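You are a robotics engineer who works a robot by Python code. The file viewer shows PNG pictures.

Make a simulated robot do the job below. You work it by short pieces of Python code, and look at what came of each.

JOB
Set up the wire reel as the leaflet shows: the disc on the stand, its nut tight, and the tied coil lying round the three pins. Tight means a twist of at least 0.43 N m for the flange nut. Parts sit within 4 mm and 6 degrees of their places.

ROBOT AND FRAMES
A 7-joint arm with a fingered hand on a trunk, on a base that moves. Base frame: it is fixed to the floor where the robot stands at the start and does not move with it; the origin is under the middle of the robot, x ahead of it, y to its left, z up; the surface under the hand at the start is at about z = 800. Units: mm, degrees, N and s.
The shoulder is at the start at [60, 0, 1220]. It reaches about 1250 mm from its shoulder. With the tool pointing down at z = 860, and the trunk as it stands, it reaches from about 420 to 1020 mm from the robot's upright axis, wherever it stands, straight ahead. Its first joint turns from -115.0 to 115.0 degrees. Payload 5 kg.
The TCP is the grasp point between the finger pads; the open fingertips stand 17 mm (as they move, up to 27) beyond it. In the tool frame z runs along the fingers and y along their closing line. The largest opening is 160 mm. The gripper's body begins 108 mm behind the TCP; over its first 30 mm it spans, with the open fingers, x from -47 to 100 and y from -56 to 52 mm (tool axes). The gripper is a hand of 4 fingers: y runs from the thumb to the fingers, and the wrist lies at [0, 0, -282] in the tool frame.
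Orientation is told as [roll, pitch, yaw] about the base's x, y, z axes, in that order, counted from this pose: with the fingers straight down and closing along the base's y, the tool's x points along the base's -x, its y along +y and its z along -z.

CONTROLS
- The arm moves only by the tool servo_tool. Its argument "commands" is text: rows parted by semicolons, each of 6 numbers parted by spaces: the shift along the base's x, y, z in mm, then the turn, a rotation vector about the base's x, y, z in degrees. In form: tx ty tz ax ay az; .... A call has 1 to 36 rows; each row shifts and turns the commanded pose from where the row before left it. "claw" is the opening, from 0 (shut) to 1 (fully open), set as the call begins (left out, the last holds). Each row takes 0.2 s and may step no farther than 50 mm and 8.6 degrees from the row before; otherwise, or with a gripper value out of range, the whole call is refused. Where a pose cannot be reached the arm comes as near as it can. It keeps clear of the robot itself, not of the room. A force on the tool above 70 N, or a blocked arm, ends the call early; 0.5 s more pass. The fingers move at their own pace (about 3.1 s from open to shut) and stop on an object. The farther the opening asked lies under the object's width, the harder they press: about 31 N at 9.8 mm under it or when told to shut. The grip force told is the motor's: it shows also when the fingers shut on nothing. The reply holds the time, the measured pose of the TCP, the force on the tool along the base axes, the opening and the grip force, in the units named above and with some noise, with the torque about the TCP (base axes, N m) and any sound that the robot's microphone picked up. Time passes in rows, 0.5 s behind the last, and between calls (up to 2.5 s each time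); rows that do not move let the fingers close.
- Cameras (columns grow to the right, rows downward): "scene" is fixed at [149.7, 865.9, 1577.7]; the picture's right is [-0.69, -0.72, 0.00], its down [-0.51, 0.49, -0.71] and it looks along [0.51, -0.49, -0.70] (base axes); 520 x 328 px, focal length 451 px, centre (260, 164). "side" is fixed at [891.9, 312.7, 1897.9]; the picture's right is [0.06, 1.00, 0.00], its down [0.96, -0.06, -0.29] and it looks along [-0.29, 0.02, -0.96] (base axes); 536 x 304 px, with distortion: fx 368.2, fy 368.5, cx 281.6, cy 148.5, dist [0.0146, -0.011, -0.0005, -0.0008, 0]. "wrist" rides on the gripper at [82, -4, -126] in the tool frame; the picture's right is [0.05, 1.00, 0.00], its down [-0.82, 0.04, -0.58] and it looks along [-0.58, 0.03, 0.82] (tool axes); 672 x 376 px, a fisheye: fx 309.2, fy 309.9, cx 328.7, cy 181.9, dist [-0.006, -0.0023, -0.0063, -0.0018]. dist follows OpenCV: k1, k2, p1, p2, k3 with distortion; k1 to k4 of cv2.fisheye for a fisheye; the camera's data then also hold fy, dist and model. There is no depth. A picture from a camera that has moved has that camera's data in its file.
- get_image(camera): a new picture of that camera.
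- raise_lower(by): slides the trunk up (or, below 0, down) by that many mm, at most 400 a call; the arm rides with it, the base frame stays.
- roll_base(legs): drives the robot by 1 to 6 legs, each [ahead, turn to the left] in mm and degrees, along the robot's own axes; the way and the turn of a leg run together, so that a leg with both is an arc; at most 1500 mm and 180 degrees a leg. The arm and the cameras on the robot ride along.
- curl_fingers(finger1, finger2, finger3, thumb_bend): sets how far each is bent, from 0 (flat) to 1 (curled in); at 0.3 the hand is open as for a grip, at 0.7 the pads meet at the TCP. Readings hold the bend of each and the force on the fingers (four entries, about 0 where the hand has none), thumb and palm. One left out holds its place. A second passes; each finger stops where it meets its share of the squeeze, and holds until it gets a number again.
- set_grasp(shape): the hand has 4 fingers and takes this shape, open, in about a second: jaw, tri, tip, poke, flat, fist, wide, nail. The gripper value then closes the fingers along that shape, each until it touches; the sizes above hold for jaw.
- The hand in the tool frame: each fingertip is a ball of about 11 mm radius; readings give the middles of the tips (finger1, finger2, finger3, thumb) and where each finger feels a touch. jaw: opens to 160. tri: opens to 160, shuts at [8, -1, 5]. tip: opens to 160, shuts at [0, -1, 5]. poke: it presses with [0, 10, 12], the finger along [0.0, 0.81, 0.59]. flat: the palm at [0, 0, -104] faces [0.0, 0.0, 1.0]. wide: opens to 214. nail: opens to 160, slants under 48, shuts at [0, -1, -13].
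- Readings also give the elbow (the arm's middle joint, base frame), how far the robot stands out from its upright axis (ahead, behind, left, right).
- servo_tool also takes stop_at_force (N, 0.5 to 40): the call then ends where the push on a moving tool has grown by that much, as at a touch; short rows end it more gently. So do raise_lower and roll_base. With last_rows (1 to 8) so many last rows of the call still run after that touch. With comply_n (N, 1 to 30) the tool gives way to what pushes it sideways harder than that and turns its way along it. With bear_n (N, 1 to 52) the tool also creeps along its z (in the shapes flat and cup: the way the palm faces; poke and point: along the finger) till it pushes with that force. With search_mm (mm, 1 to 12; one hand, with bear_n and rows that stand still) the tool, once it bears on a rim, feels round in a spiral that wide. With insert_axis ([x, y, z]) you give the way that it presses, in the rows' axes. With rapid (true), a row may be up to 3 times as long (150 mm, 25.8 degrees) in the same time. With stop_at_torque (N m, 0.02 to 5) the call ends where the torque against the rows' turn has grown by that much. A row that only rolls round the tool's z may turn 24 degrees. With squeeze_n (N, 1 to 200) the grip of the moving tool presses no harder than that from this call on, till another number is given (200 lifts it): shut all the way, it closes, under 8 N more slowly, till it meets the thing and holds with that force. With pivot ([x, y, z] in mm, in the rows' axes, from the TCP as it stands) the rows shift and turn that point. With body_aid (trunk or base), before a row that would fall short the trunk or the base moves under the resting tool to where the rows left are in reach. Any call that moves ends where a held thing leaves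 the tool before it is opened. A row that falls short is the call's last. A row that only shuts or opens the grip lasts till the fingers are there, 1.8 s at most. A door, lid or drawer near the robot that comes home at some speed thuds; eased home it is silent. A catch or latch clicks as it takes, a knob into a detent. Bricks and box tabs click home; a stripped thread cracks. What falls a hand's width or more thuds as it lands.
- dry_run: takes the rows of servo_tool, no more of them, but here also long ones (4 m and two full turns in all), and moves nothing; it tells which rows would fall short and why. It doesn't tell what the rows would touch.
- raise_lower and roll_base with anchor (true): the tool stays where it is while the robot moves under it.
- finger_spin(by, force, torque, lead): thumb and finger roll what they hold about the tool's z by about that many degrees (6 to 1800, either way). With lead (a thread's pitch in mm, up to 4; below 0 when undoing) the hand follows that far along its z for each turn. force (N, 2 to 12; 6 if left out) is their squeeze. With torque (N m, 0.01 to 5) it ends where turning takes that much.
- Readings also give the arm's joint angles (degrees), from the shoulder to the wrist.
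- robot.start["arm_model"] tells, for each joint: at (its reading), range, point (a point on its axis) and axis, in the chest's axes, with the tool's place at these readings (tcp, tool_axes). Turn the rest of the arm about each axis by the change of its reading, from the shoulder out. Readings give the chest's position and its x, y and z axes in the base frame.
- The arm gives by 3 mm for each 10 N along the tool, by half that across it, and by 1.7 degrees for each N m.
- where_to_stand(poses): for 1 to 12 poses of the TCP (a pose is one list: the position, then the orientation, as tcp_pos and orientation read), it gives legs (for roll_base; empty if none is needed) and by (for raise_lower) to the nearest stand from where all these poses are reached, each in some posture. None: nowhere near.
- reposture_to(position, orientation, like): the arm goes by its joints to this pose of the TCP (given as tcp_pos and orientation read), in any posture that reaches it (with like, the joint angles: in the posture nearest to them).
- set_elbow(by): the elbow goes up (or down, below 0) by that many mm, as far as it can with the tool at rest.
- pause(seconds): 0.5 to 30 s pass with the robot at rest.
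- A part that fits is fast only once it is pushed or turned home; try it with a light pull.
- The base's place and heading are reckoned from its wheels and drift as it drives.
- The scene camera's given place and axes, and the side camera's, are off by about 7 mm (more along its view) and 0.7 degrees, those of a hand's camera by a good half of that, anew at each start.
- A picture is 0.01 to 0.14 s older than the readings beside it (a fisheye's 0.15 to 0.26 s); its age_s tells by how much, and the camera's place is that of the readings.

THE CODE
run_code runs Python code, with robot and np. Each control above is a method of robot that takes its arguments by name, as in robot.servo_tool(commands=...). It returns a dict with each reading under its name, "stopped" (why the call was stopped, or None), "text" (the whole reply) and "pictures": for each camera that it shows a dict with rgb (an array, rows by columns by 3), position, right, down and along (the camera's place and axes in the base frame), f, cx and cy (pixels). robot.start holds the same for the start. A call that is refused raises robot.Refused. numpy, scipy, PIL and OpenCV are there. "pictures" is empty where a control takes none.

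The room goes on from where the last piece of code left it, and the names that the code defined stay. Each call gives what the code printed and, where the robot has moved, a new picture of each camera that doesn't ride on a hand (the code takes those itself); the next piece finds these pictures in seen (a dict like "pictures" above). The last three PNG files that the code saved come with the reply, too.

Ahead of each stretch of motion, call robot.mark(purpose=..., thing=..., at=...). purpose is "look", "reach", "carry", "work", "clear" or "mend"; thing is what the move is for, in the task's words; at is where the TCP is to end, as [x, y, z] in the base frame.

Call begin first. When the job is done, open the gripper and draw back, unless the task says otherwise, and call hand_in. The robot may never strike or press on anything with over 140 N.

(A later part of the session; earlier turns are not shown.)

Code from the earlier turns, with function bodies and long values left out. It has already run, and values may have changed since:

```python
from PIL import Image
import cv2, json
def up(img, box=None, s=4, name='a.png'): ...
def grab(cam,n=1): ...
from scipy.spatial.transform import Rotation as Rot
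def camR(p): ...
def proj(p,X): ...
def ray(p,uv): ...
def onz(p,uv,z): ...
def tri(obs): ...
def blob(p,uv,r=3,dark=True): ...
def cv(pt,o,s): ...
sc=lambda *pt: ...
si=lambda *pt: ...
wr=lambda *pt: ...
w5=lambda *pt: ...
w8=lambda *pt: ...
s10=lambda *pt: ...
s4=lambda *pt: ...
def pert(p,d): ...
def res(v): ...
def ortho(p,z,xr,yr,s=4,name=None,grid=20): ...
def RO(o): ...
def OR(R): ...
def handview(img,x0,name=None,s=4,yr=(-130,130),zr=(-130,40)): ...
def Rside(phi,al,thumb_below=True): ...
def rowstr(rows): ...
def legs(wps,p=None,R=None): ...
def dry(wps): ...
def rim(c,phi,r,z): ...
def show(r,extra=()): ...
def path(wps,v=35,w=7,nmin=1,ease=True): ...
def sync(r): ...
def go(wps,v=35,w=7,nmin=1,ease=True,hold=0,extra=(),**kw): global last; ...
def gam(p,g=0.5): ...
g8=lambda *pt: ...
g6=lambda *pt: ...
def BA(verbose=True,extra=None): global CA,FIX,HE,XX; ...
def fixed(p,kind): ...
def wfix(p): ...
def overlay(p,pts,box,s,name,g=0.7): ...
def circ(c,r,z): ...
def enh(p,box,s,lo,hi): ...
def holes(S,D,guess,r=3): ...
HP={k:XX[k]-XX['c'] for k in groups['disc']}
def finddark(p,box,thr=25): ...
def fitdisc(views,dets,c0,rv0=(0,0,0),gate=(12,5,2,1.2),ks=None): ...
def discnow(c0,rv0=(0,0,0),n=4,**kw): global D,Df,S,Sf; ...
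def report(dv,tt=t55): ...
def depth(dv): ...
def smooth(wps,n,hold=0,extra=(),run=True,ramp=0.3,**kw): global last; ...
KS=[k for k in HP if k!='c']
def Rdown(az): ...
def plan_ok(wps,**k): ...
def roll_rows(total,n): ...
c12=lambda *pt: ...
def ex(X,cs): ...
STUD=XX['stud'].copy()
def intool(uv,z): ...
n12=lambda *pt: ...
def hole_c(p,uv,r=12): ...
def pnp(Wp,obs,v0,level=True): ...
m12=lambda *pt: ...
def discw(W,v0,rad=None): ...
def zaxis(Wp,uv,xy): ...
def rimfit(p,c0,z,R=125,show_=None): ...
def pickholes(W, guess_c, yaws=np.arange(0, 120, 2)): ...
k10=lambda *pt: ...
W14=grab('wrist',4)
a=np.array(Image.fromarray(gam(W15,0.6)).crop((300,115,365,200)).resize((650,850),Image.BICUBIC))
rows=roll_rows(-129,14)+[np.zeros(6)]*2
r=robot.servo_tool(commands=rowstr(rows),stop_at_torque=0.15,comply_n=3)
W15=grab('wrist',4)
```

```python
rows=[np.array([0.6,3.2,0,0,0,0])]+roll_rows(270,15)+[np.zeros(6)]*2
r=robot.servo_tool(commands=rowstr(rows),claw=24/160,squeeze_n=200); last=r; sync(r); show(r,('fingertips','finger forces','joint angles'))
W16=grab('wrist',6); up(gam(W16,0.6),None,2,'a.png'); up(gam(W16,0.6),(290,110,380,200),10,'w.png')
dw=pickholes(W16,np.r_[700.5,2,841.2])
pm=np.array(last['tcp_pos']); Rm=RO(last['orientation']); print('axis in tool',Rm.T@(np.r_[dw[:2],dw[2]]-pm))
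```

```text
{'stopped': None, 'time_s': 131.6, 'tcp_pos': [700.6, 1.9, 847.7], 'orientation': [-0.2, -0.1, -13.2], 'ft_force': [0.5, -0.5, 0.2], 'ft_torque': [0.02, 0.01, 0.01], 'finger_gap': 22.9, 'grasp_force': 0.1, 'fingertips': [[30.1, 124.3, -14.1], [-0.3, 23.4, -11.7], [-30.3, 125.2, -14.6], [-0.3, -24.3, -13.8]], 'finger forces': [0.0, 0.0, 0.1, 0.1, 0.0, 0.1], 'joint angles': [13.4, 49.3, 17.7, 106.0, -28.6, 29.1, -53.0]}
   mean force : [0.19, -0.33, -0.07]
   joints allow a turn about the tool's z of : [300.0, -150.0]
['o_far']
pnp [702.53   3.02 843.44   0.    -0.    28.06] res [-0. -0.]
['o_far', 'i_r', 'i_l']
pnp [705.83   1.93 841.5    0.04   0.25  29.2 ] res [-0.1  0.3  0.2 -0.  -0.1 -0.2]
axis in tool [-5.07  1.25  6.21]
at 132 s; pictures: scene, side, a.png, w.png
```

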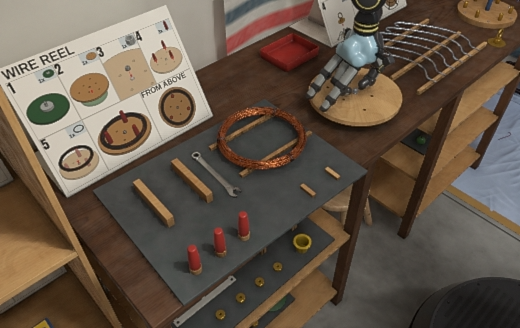

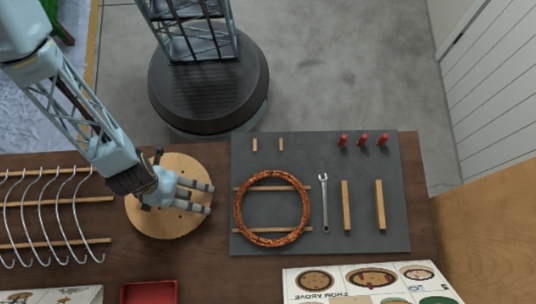

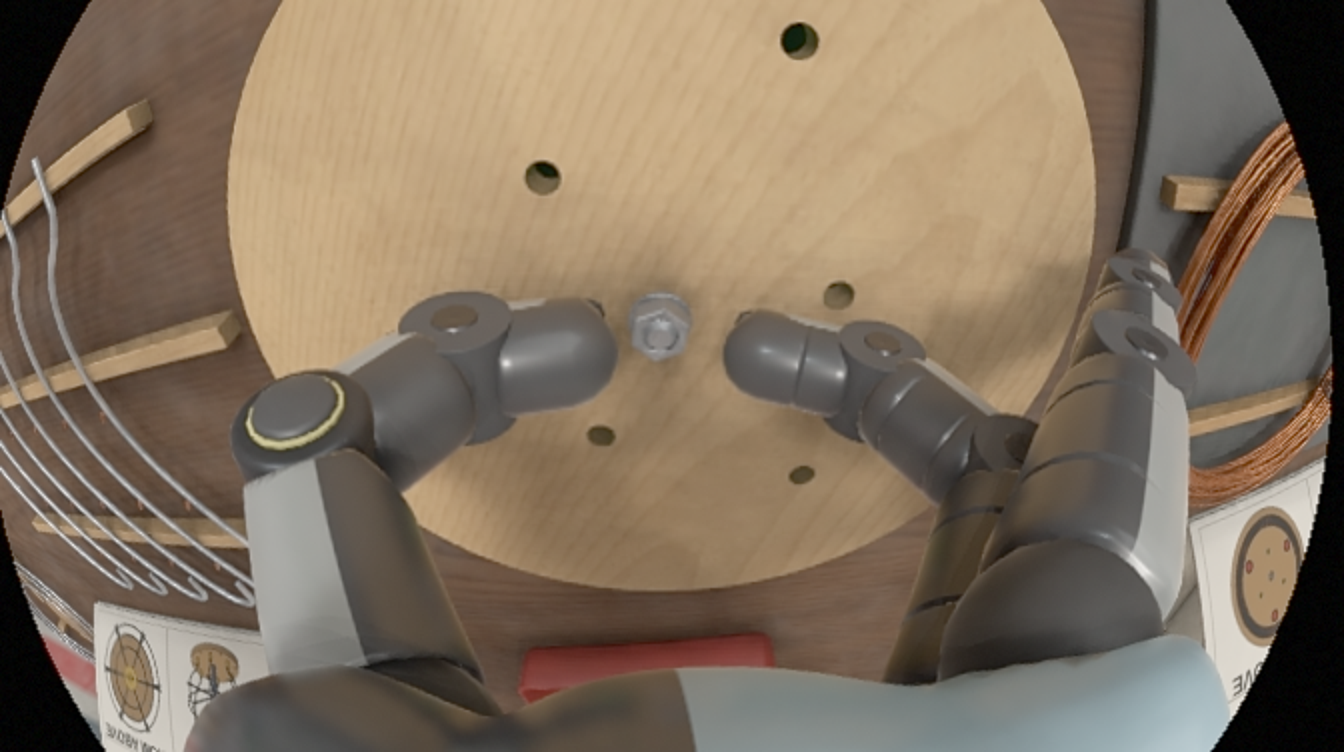

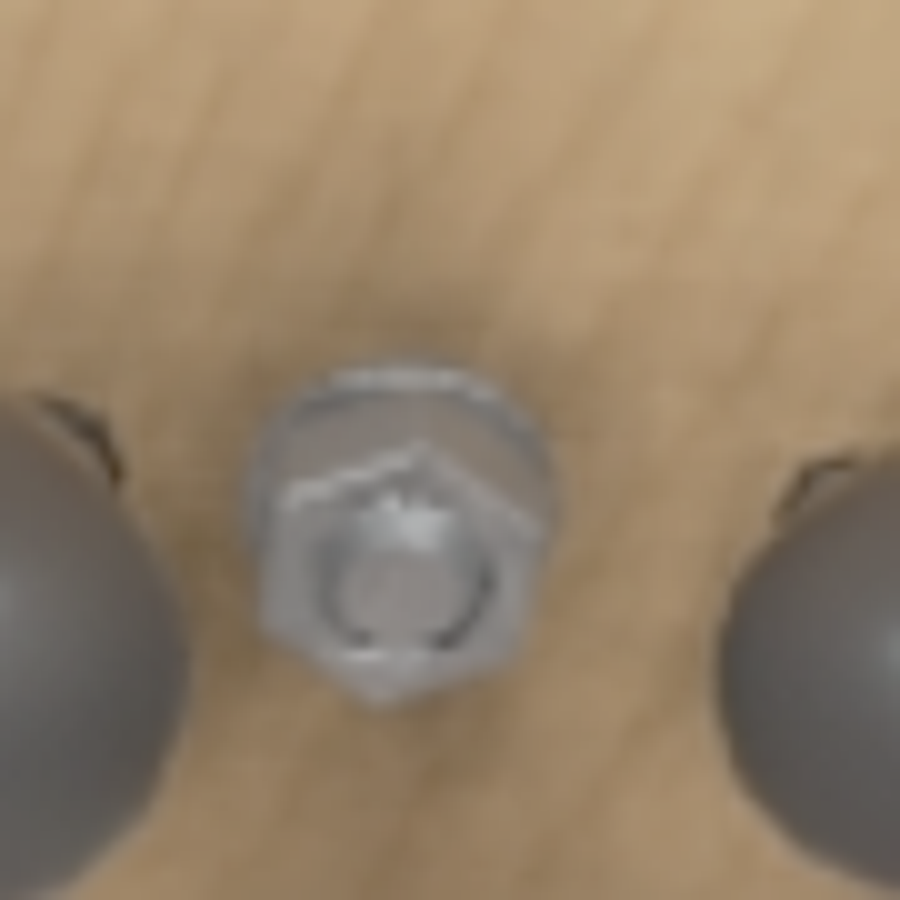

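```python
W16c=wfix(W16)
def hole_e(p,uv,r):
    # outline from radial edge search, then ellipse centre
    g=p['frgb'][...,0].astype(np.float32); c=np.array(uv,float)
    for it in range(2):
        P=[]
        for a in np.radians(np.arange(0,360,12)):
            rs=np.arange(r,1,-0.25); x=(c[0]+rs*np.cos(a)).astype(np.float32); y=(c[1]+rs*np.sin(a)).astype(np.float32)
            v=cv2.remap(g,x[None],y[None],cv2.INTER_LINEAR)[0]; d=v[:-4]-v[4:]; i=int(np.argmax(d))
            if d[i]<6: continue
            lo,hi=max(i-4,0),min(i+5,len(d)); w=np.clip(d[lo:hi]-0.5*d[i],0,None); rr=rs[2]-0.25*(w*np.arange(lo,hi)).sum()/w.sum()
            P.append([c[0]+rr*np.cos(a),c[1]+rr*np.sin(a)])
        e=cv2.fitEllipseDirect(np.array(P,np.float32)); c=np.array(e[0])
    return c
pix=[wr(800,41),wr(543,177),wr(838,295),wr(601,435),wr(802,474)]; rad=[13,12,11,10,9]
cs=[hole_e(W16,u,r_) for u,r_ in zip(pix,rad)]
P=onz(W16c,cs,842); 
def assign(P,c,yaw):
    Q={k:np.r_[c[:2],0]+Rot.from_euler('z',yaw,degrees=True).apply(HP[k]) for k in KS}
    return [min(Q,key=lambda k:np.linalg.norm(Q[k][:2]-p[:2])) for p in P]
ks=assign(P,[701,2],30); print(ks)
dw=pnp(W16c,dict(zip(ks,cs)),np.r_[701,2,842,0,0,30]); print('axis in tool',Rm.T@(dw[:3]-pm))
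for z in (851,853): print('nut top',z,Rm.T@(onz(W16c,k10(398,578),z)[0]-pm))
print('nut top',zaxis(W16c,k10(398,578),dw[:2]),'stud top',zaxis(W16c,k10(399,598),dw[:2]))
hv=onz(W16c,[k10(*q) for q in [(423,450),(537,528),(518,652),(380,706),(263,620),(285,497)]],852); hc=hv.mean(0); print(np.linalg.norm(hv-hc,axis=1),np.degrees(np.arctan2(*(hv-hc)[:,1::-1].T))%60)
dv=discnow(np.r_[STUD[:2],843],(0,0,30),ks=KS,n=6,gate=(4,2,1.2))
```

```text
['o_l', 'i_near', 'i_l', 'i_r', 'o_far']
pnp [705.28   1.81 841.92   0.06   0.18  29.37] res [-0.   0.   0.  -0.1 -0.1 -0.   0.1  0.1  0.   0.1]
axis in tool [-4.57  1.01  5.78]
nut top 851 [-5.59  0.31 -3.29]
nut top 853 [-4.31  0.23 -5.29]
nut top (np.float64(852.507022535704), np.float64(0.7225743039986093)) stud top (np.float64(854.2625757076288), np.float64(0.6779461373107576))
[7.19 7.08 7.22 7.67 7.17 7.14] [41.69 43.17 42.73 42.15 40.09 40.52]
disc [702.29   3.31 849.95   3.21  -9.73  30.65] n [['o_r', 'o_l', 'i_near', 'i_l'], ['o_l']] rms 0.45038311715698565
at 132 s; pictures: none, as the robot has not moved
```

```python
rows=[np.array([2.9,-0.9,-3.4,0,0,-5])/2]*2+[np.zeros(6)]
r=robot.servo_tool(commands=rowstr(rows),stop_at_force=3); last=r; sync(r); show(r,('fingertips','finger forces'))
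r=robot.servo_tool(commands=rowstr([np.zeros(6)]*2),claw=0,squeeze_n=200); last=r; sync(r); show(r,('fingertips','finger forces','bend'))
r=robot.curl_fingers(finger1=0.0,finger3=0.0); last=r; sync(r); show(r,('fingertips','finger forces','bend'))
W17=grab('wrist',4); up(gam(W17,0.6),None,2,'a.png'); up(gam(W17,0.6),(290,110,380,200),10,'w.png')
```

```text
{'stopped': None, 'time_s': 132.4, 'tcp_pos': [704.0, 2.1, 843.4], 'orientation': [-0.1, 0.0, -18.1], 'ft_force': [0.8, 0.3, 0.3], 'ft_torque': [0.01, 0.0, -0.06], 'finger_gap': 22.9, 'grasp_force': 0.2, 'fingertips': [[30.1, 124.3, -14.1], [-0.3, 23.4, -11.7], [-30.3, 125.2, -14.6], [-0.3, -24.3, -13.8]], 'finger forces': [0.0, 0.0, 0.0, 0.0, 0.0, 0.1]}
   joints allow a turn about the tool's z of : [290.0, -150.0]
{'stopped': None, 'time_s': 134.3, 'tcp_pos': [703.5, 1.2, 844.3], 'orientation': [0.1, -0.1, -17.9], 'ft_force': [0.2, 1.7, 2.5], 'ft_torque': [0.12, -0.02, 0.01], 'finger_gap': 4.7, 'grasp_force': 31.0, 'fingertips': [[30.4, 109.0, -2.0], [-0.1, 12.2, -10.9], [-29.8, 109.4, -2.9], [-0.5, -19.1, -13.9]], 'finger forces': [0.8, 25.7, 0.6, 0.0, 24.8, 0.0], 'bend': [0.15, 0.74, 0.16, 0.58]}
   mean force : [0.04, 0.9, 0.42]
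   touch : [[30.2, 107.5, 6.3], [0.9, 4.9, -2.5], [-30.5, 106.9, 7.2], [4.3, -9.6, -3.8]]
   joints allow a turn about the tool's z of : [290.0, -150.0]
{'stopped': None, 'time_s': 135.2, 'tcp_pos': [703.5, 1.2, 844.3], 'orientation': [-0.1, -0.1, -17.9], 'ft_force': [-0.6, 0.3, 2.1], 'ft_torque': [0.0, 0.02, 0.0], 'finger_gap': 132.8, 'grasp_force': 26.3, 'fingertips': [[29.8, 126.7, -16.1], [-0.1, 12.2, -10.9], [-28.7, 123.2, -14.4], [-0.5, -19.1, -13.9]], 'finger forces': [0.1, 26.1, 0.1, 0.1, 25.2, 0.0], 'bend': [0.01, 0.74, 0.01, 0.58]}
   mean force : [0.43, 1.27, 1.65]
   touch : [None, [1.0, 6.1, -2.6], None, [4.2, -10.6, -3.8]]
at 135 s; pictures: scene, side, a.png, w.png
```

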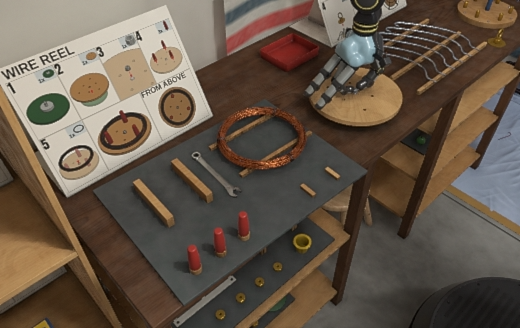

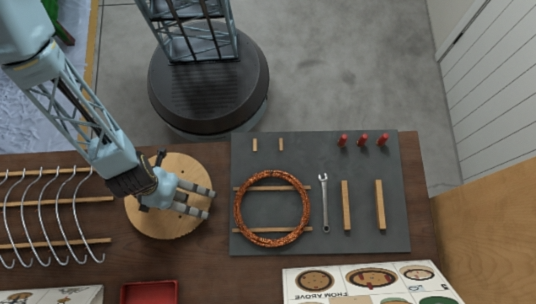

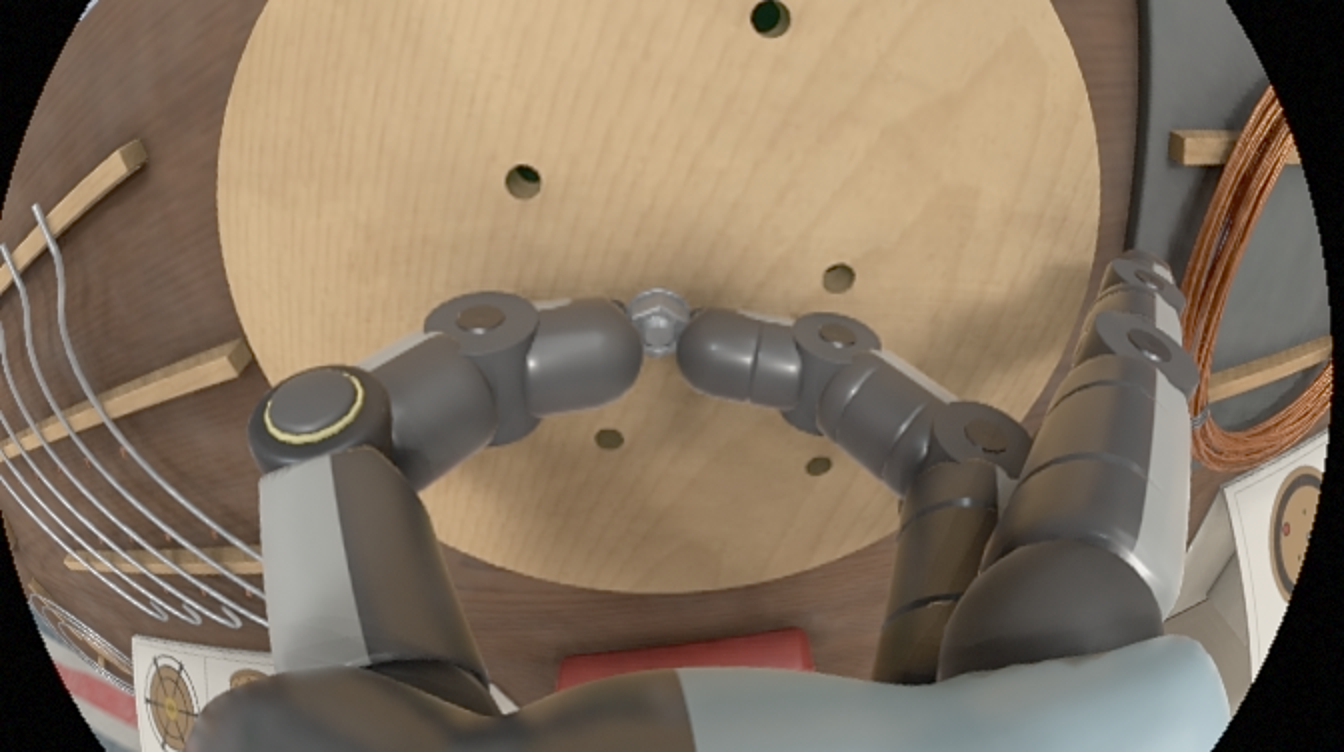

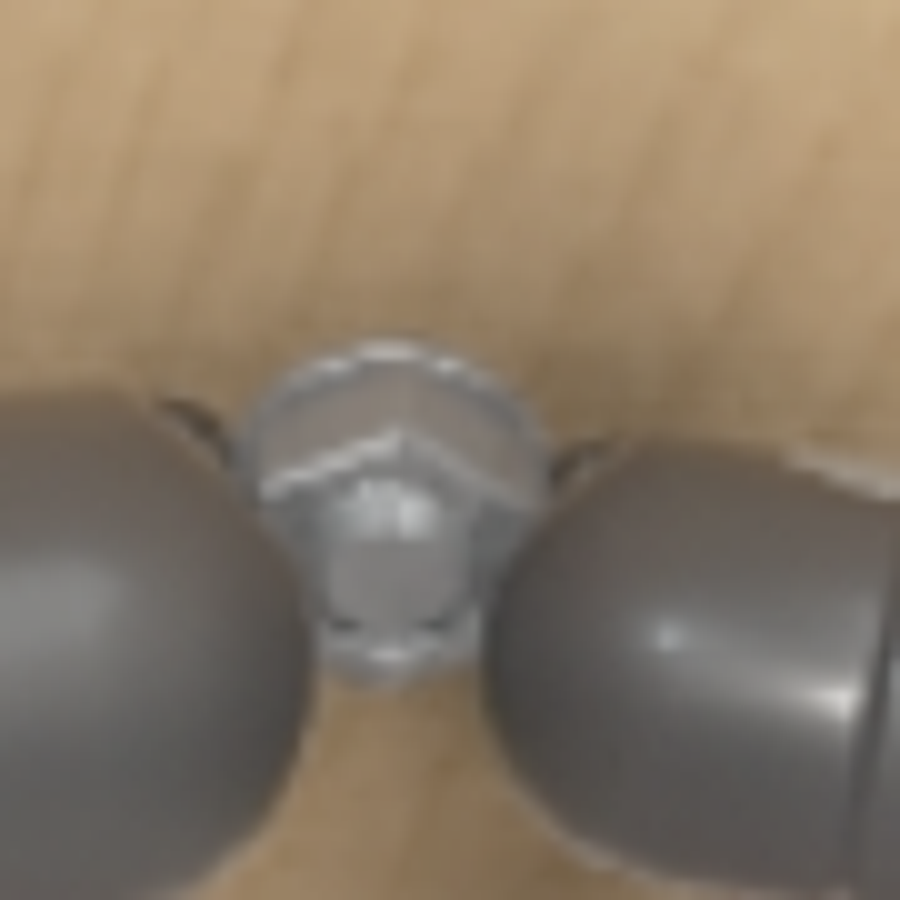

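```python
Rm=RO(last['orientation']); pv=Rm@np.array([0.3,-2.4,0])
rows=[np.array([0,0,0,0,0,-4.])]+[np.array([0,0,0,0,0,-8.])]*33+[np.array([0,0,0,0,0,-2.])]
r=robot.servo_tool(commands=rowstr(rows),pivot=[float(v) for v in pv],comply_n=4,stop_at_torque=0.3); last=r; sync(r); show(r,('fingertips','finger forces','joint angles'))
W18=grab('wrist',4); up(gam(W18,0.6),None,2,'a.png'); up(gam(W18,0.6),(290,110,380,200),10,'w.png')
```

```text
{'stopped': None, 'time_s': 142.6, 'tcp_pos': [696.7, 3.8, 845.0], 'orientation': [0.2, 0.3, 71.9], 'ft_force': [3.6, 4.4, 0.5], 'ft_torque': [0.0, 0.0, 0.05], 'finger_gap': 133.3, 'grasp_force': 25.4, 'fingertips': [[29.8, 126.7, -16.1], [0.5, 11.0, -11.2], [-30.3, 123.9, -14.6], [-0.1, -18.8, -13.3]], 'finger forces': [0.0, 24.3, 0.0, 0.0, 27.0, 0.0], 'joint angles': [-31.2, 57.2, -41.1, 106.4, 57.9, 40.6, 153.4]}
   touch : [None, [1.4, 3.5, -2.1], None, [3.7, -10.8, -3.6]]
   joints allow a turn about the tool's z of : [30.0, -360.0]
at 143 s; pictures: scene, side, a.png, w.png
```

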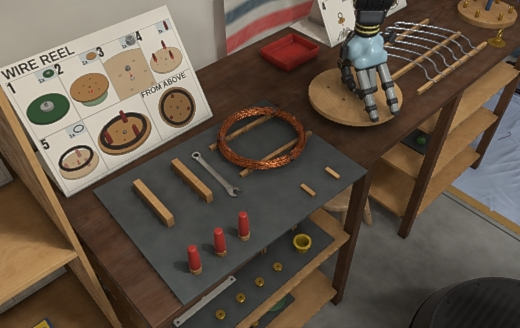

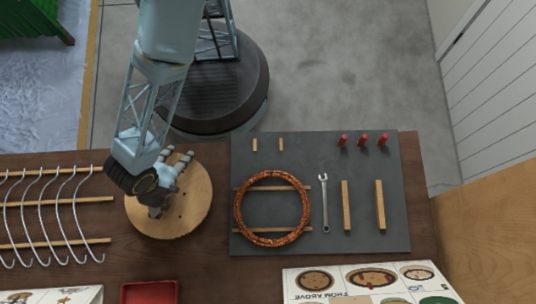

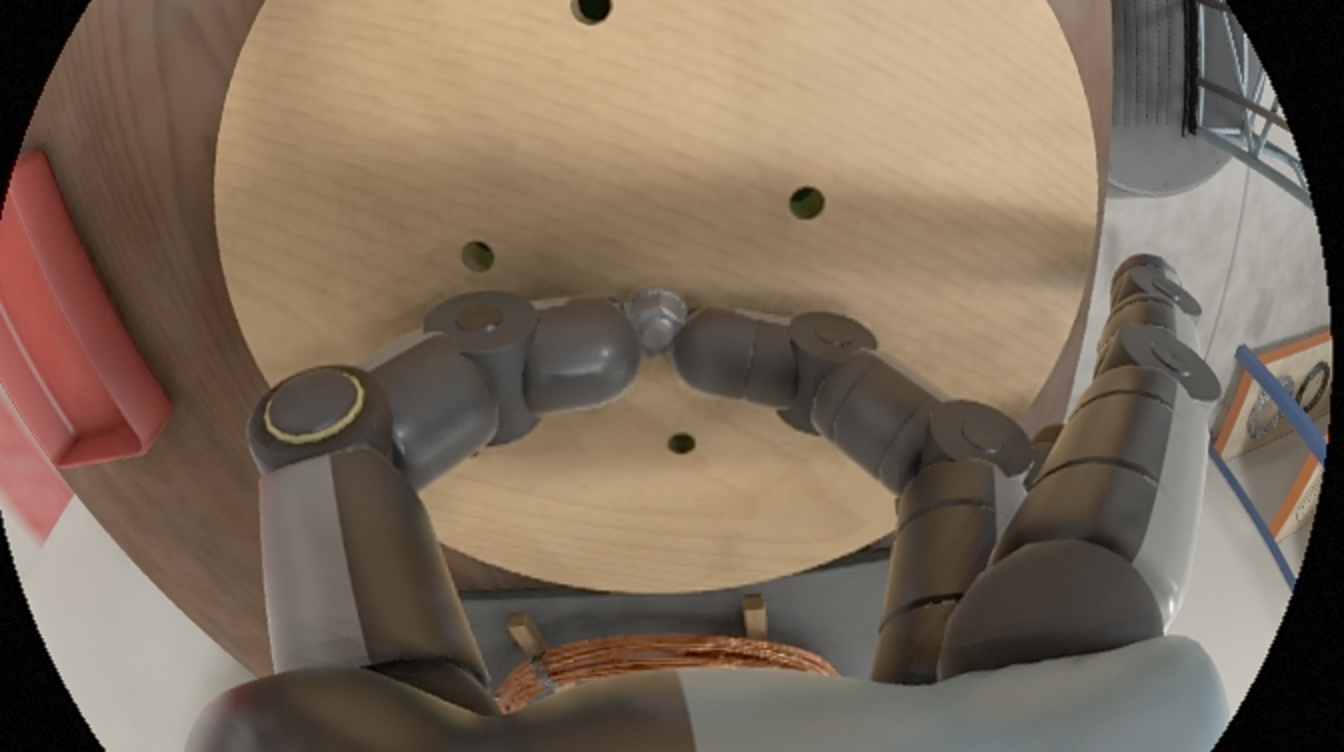

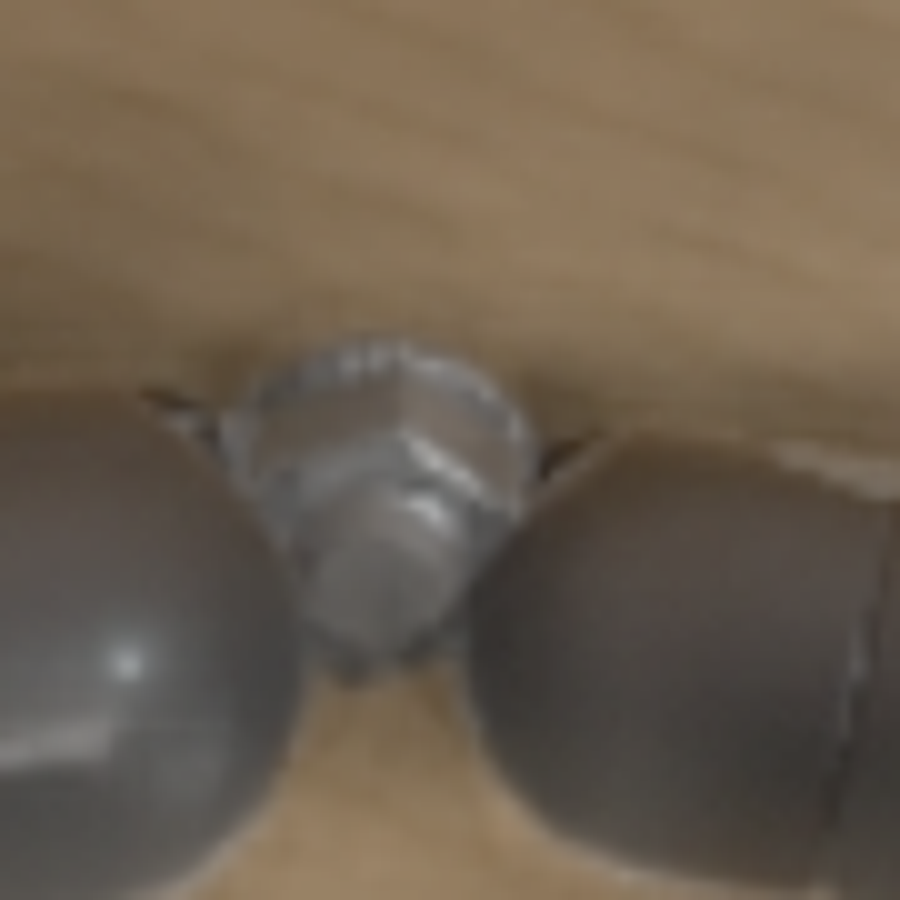

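```python
rows=[np.zeros(6),np.array([2.5,-1.0,0,0,0,0])]+roll_rows(296,16)+[np.zeros(6)]*2
r=robot.servo_tool(commands=rowstr(rows),claw=23/160); last=r; sync(r); show(r,('fingertips','finger forces','joint angles'))
W19=grab('wrist',6); up(gam(W19,0.6),None,2,'a.png'); up(gam(W19,0.6),(290,110,380,200),10,'w.png')
```

```text
{'stopped': None, 'time_s': 147.9, 'tcp_pos': [698.4, 1.4, 844.7], 'orientation': [0.0, 0.3, 7.8], 'ft_force': [0.1, -0.4, 0.2], 'ft_torque': [-0.03, 0.0, 0.02], 'finger_gap': 23.2, 'grasp_force': 0.1, 'fingertips': [[29.8, 122.5, -13.6], [-0.3, 22.2, -12.4], [-29.9, 121.8, -12.1], [-0.2, -24.6, -14.2]], 'finger forces': [0.0, 0.0, 0.0, 0.0, 0.0, 0.0], 'joint angles': [17.5, 50.5, 22.8, 106.3, -36.2, 30.7, -68.1]}
   mean force : [0.08, -0.59, -0.32]
   joints allow a turn about the tool's z of : [320.0, -130.0]
at 148 s; pictures: scene, side, a.png, w.png
```

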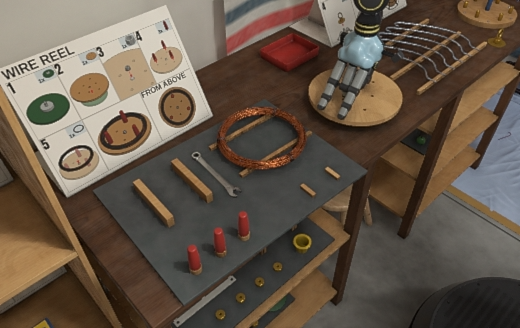

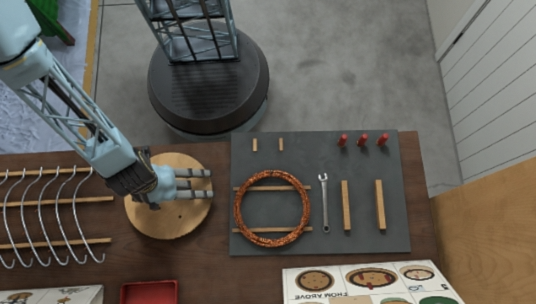

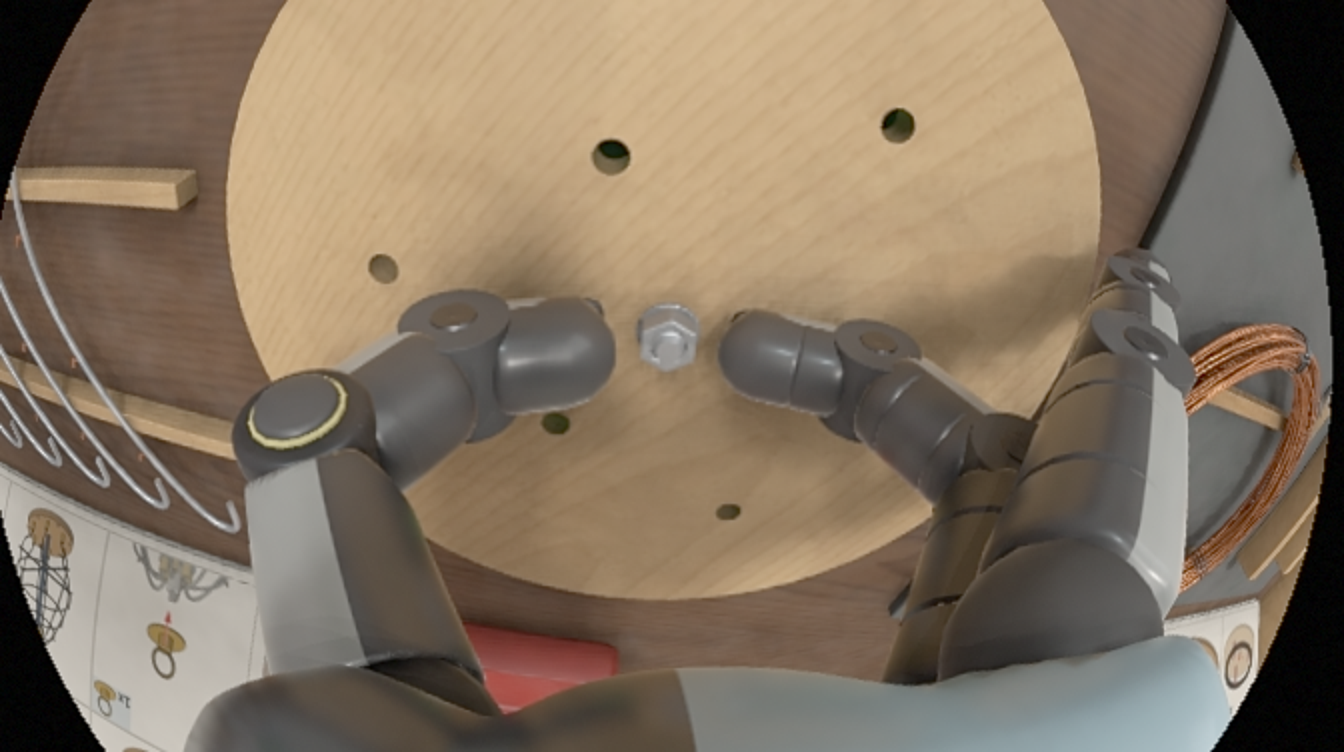

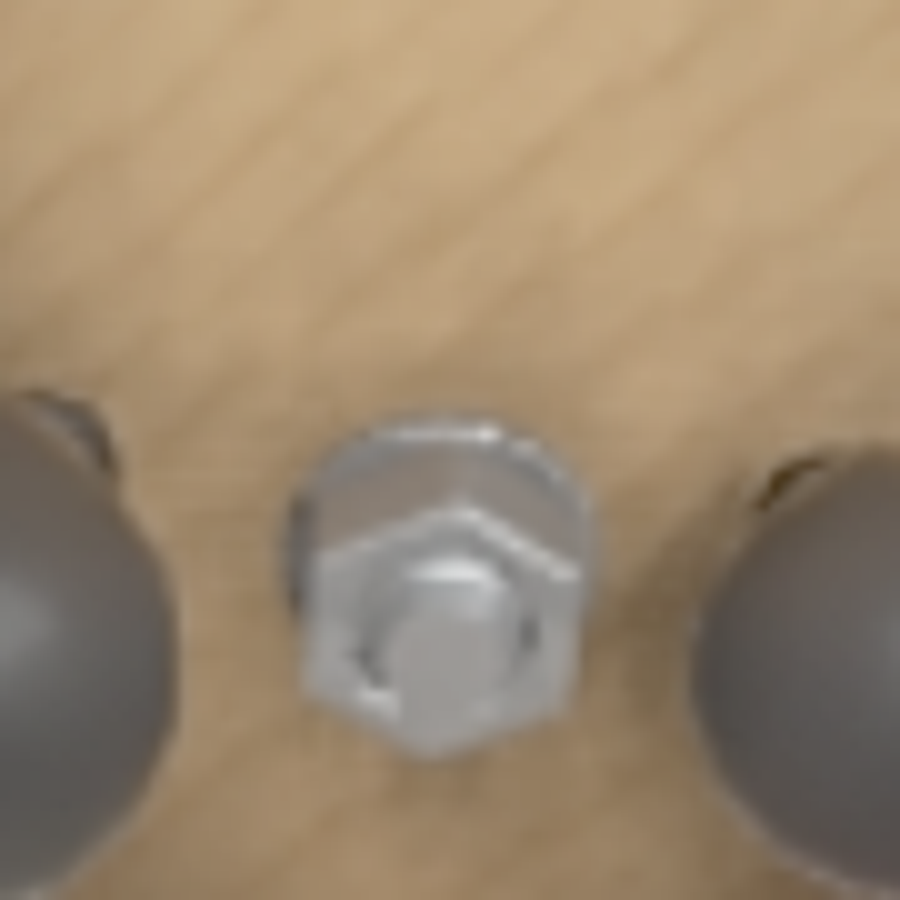

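```python
rows=[np.array([4.4,2.6,-0.6,0,0,-4])/2]*2+[np.zeros(6)]
r=robot.servo_tool(commands=rowstr(rows),stop_at_force=3); last=r; sync(r); show(r,('finger forces',))
r=robot.servo_tool(commands=rowstr([np.zeros(6)]*2),claw=0,squeeze_n=200); last=r; sync(r); show(r,('fingertips','finger forces','bend'))
r=robot.curl_fingers(finger1=0.0,finger3=0.0); last=r; sync(r); show(r,('fingertips','finger forces','bend'))
W20=grab('wrist',4)
if min(r['finger forces'][1],r['finger forces'][4])>15 and np.linalg.norm(r['ft_force'][:2])<10:
    Rm=RO(last['orientation']); pv=Rm@np.array([0.3,-2.4,0])
    rows=[np.array([0,0,0,0,0,-4.])]+[np.array([0,0,0,0,0,-8.])]*35
    r=robot.servo_tool(commands=rowstr(rows),pivot=[float(v) for v in pv],comply_n=4,stop_at_torque=0.25); last=r; sync(r); show(r,('fingertips','finger forces','joint angles'))
W21=grab('wrist',4); up(gam(W21,0.6),None,2,'a.png')
def pair(*Ws): Image.fromarray(np.hstack([np.array(Image.fromarray(gam(W,0.6)).crop((297,120,362,200)).resize((650,800),Image.BICUBIC)) for W in Ws])).save('w.png')
pair(W20,W21)
```

```text
{'stopped': None, 'time_s': 148.8, 'tcp_pos': [701.8, 1.6, 843.7], 'orientation': [-0.1, 0.4, 3.8], 'ft_force': [1.0, -0.6, 0.1], 'ft_torque': [-0.01, 0.0, 0.0], 'finger_gap': 23.2, 'grasp_force': 0.0, 'finger forces': [0.1, 0.1, 0.0, 0.0, 0.1, 0.0]}
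   joints allow a turn about the tool's z of : [320.0, -130.0]
{'stopped': None, 'time_s': 150.7, 'tcp_pos': [702.1, 4.0, 843.4], 'orientation': [0.2, 0.2, 3.8], 'ft_force': [0.0, 0.6, 1.6], 'ft_torque': [0.18, 0.01, -0.01], 'finger_gap': 3.6, 'grasp_force': 30.9, 'fingertips': [[29.9, 109.3, -1.0], [-0.4, 11.9, -10.6], [-30.2, 105.8, -0.7], [0.1, -19.0, -13.5]], 'finger forces': [1.1, 25.6, 1.4, 0.1, 27.1, 0.0], 'bend': [0.15, 0.73, 0.18, 0.58]}
   mean force : [0.17, 0.28, 0.83]
   touch : [[30.1, 106.9, 8.5], [1.9, 5.4, -2.8], [-29.7, 107.2, 7.7], [2.0, -10.1, -2.1]]
   joints allow a turn about the tool's z of : [320.0, -130.0]
{'stopped': None, 'time_s': 151.7, 'tcp_pos': [702.1, 4.0, 843.4], 'orientation': [-0.1, 0.1, 3.8], 'ft_force': [0.2, 1.0, 3.0], 'ft_torque': [-0.05, -0.02, -0.01], 'finger_gap': 128.0, 'grasp_force': 27.3, 'fingertips': [[29.3, 121.7, -11.6], [-0.4, 11.9, -10.6], [-29.5, 125.1, -15.7], [0.1, -19.0, -13.5]], 'finger forces': [0.0, 27.4, 0.0, 0.2, 27.6, 0.1], 'bend': [0.05, 0.73, 0.0, 0.58]}
   mean force : [0.02, -0.23, 2.83]
   touch : [None, [1.3, 5.4, -2.3], None, [1.9, -10.2, -2.2]]
{'stopped': 'stopped in row 35: the torque grew by the amount asked; the commanded pose is now the measured one', 'time_s': 159.5, 'tcp_pos': [698.4, 1.0, 847.1], 'orientation': [-0.2, 0.4, 93.5], 'ft_force': [-1.8, -1.5, 0.9], 'ft_torque': [-0.01, 0.0, 0.05], 'finger_gap': 126.0, 'grasp_force': 29.3, 'fingertips': [[30.3, 119.7, -11.8], [-0.5, 11.6, -9.7], [-29.9, 124.9, -15.3], [-0.1, -18.8, -13.0]], 'finger forces': [0.0, 30.0, 0.0, 0.0, 29.1, 0.0], 'joint angles': [-28.1, 54.8, -36.9, 106.8, 53.5, 37.3, 134.3]}
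   touch : [None, [-0.5, 5.3, -2.3], None, [1.6, -10.7, -1.8]]
   joints allow a turn about the tool's z of : [50.0, -360.0]
   stopped in row 35 : the torque grew by the amount asked; the commanded pose is now the measured one
at 159 s; pictures: scene, side, a.png, w.png
```

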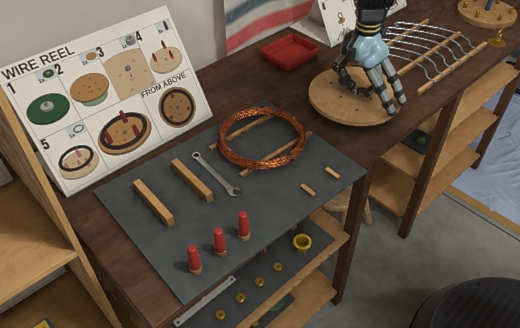

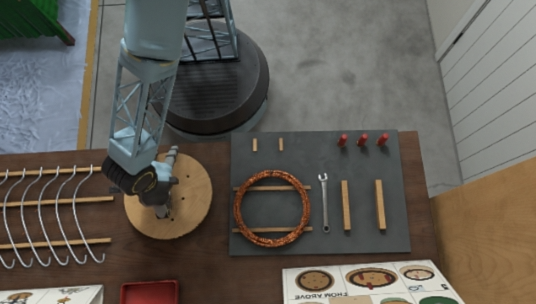

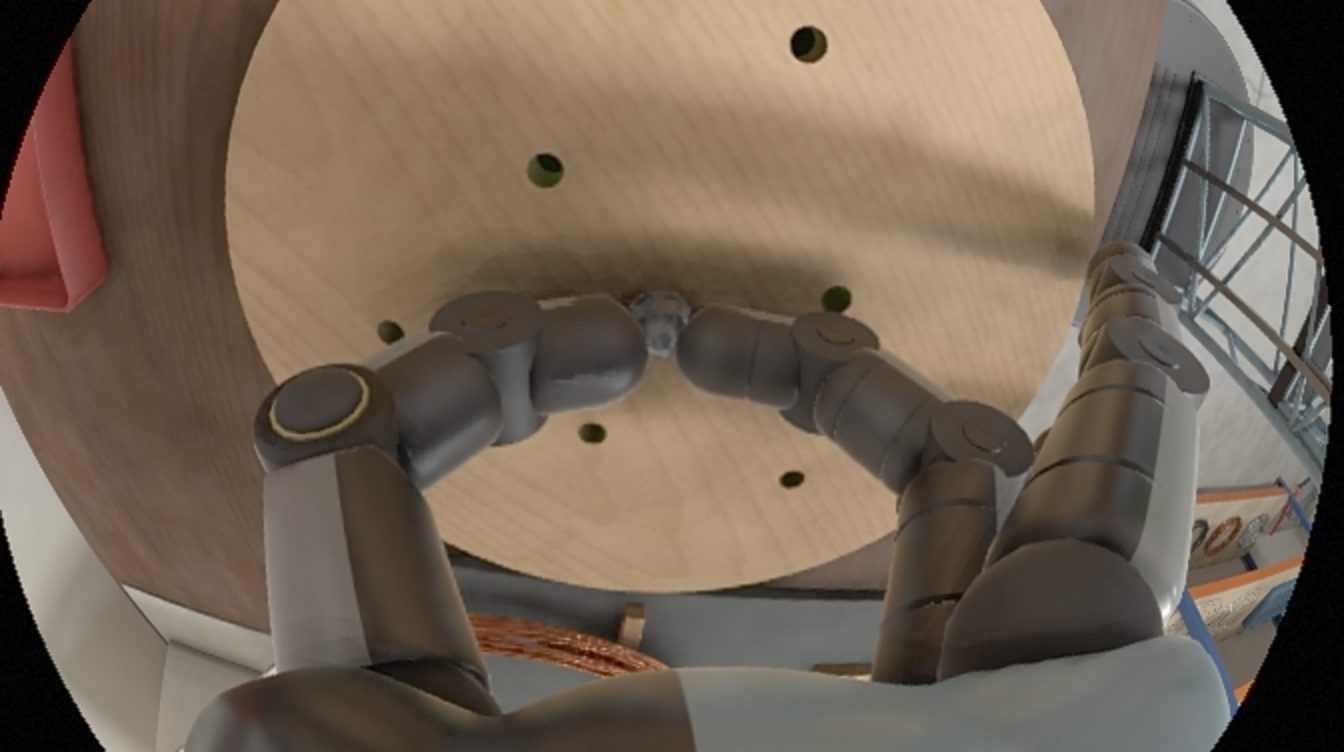

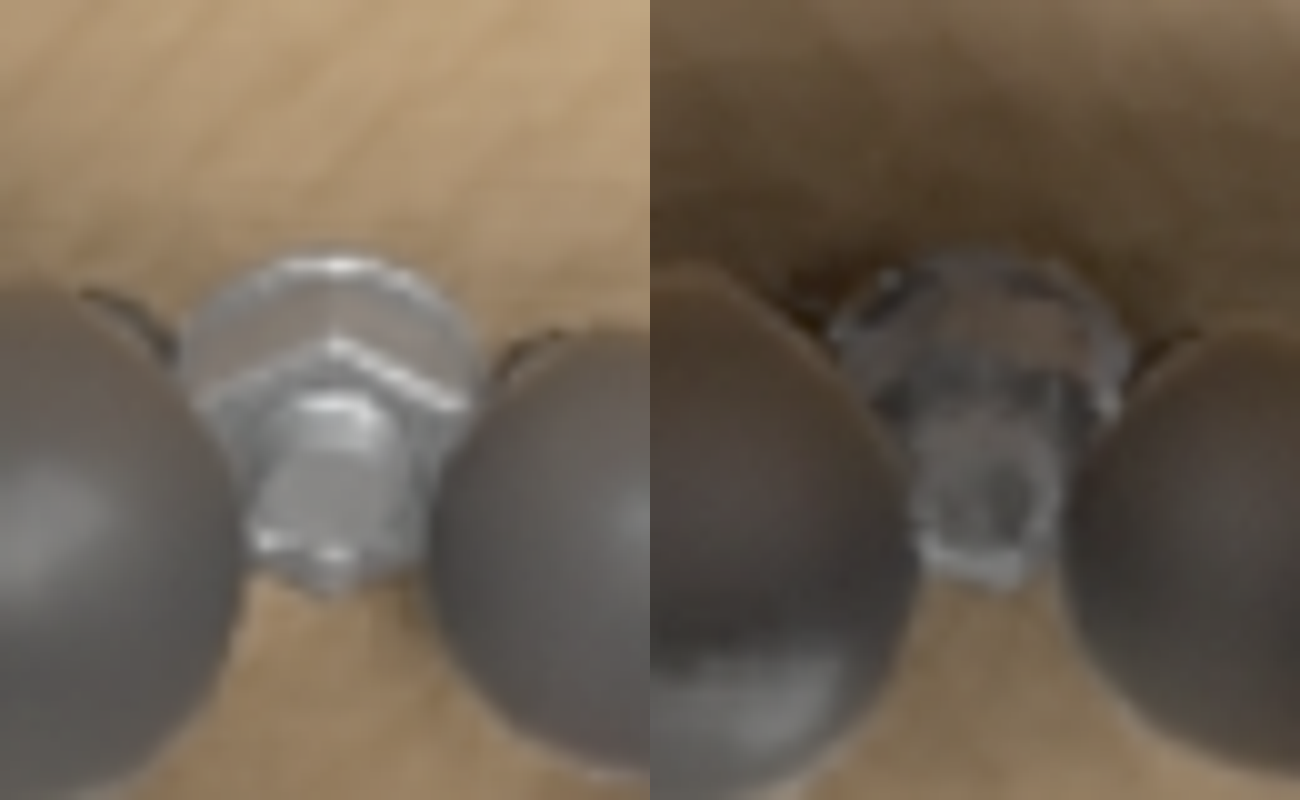

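```python
def discfit(W,pix,rad,yaw0=None,c0=(701.5,2,842)):
    Wp=wfix(W); cs=[hole_e(W,u,r_) for u,r_ in zip(pix,rad)]; P=onz(Wp,cs,c0[2])
    best=None
    for yaw in np.arange(-60,60,3):
        Q=np.array([np.r_[c0[:2],0]+Rot.from_euler('z',yaw,degrees=True).apply(HP[k]) for k in KS])
        e=sum(np.linalg.norm(Q[:,:2]-p[:2],axis=1).min() for p in P)
        if best is None or e<best[0]: best=(e,yaw)
    ks=assign(P,c0,best[1]); return pnp(Wp,dict(zip(ks,cs)),np.r_[c0,0,0,best[1]])
d19=discfit(W19,[wr(898,125),wr(611,156),wr(383,269),wr(556,423),wr(728,512)],[13,13,11,10,9])
d21=discfit(W21,[wr(808,44),wr(546,170),wr(836,299),wr(592,433),wr(792,479)],[13,13,10,9,9])
up(gam(W20,0.6),None,2,'a.png')
D=grab('side',8); print(rimfit(fixed(D,'side'),STUD,842.8))
```

```text
pnp [703.05   3.21 842.02   0.     0.36  29.42] res [-0.1  0.1 -0.  -0.2  0.1 -0.1  0.   0.3  0.  -0. ]
pnp [699.28   2.59 841.34  -0.17  -0.34  13.6 ] res [-0.1 -0.2  0.1 -0.2 -0.2  0.5  0.1 -0.   0.2 -0. ]
(array([702.53,   2.06, 124.88]), 53)
at 159 s; pictures: a.png
```

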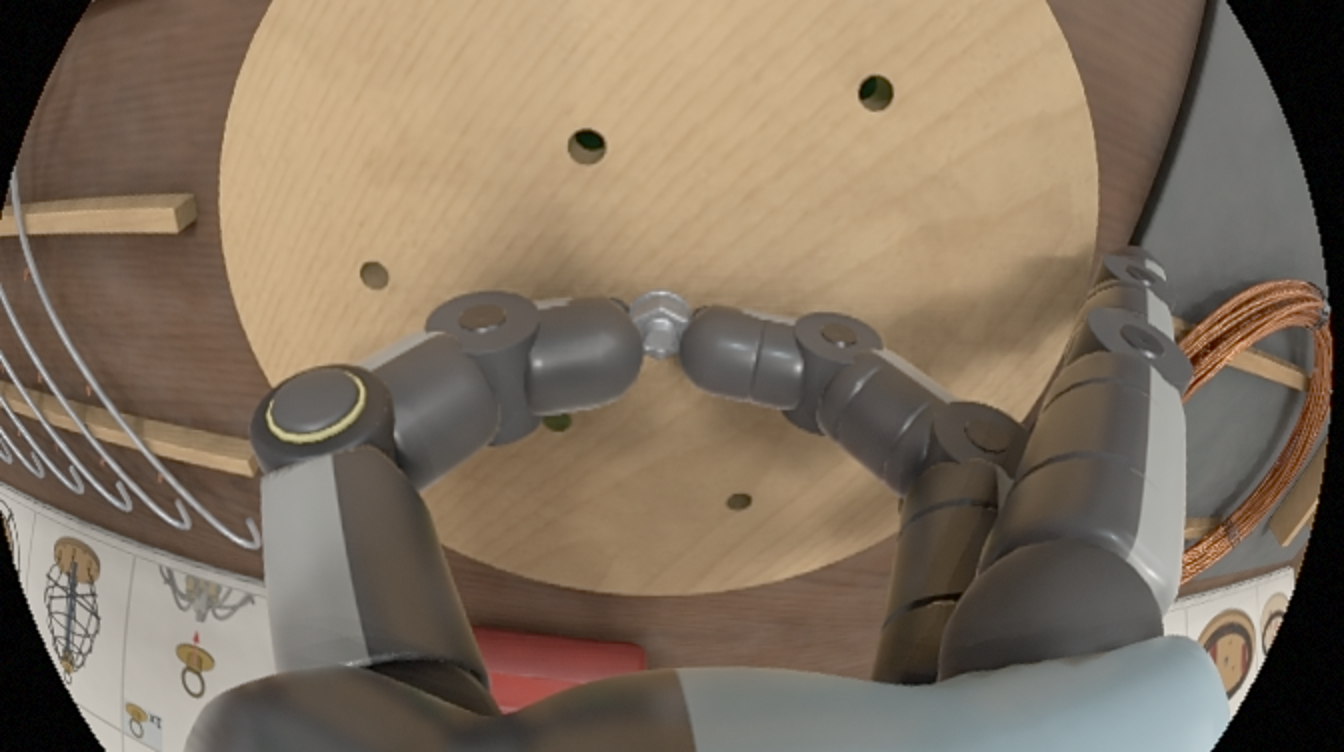

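```python
def twist(deg,n,stop=0.6,**kw):
    global last
    Rm=RO(last['orientation']); pv=Rm@np.array([0.3,-2.4,0])
    r=robot.servo_tool(commands=rowstr([np.array([0,0,0,0,0,-deg/n])]*n),pivot=[float(v) for v in pv],stop_at_torque=stop,**kw); last=r; sync(r); show(r,('finger forces',)); return r
r=twist(8,4)
W22=grab('wrist',4); up(gam(W22,0.6),None,2,'a.png'); pair(W21,W22)
d22=discfit(W22,[wr(785,33),wr(528,175),wr(835,283),wr(600,436),wr(808,470)],[15,15,12,11,11])
```

```text
{'stopped': None, 'time_s': 160.5, 'tcp_pos': [697.2, 1.4, 847.3], 'orientation': [-0.2, 0.3, 85.8], 'ft_force': [-0.3, 0.3, 0.4], 'ft_torque': [-0.03, 0.01, 0.21], 'finger_gap': 126.4, 'grasp_force': 30.6, 'finger forces': [0.1, 29.8, 0.1, 0.1, 31.2, 0.0]}
   touch : [None, [-1.1, 5.0, -1.1], None, [1.9, -10.1, -2.0]]
   joints allow a turn about the tool's z of : [40.0, -360.0]
pnp [700.51   2.06 841.39  -0.35  -0.2   10.34] res [-0.1 -0.1  0.1 -0.1 -0.1  0.1  0.2 -0.  -0.1  0.2]
at 160 s; pictures: scene, side, a.png, w.png
```

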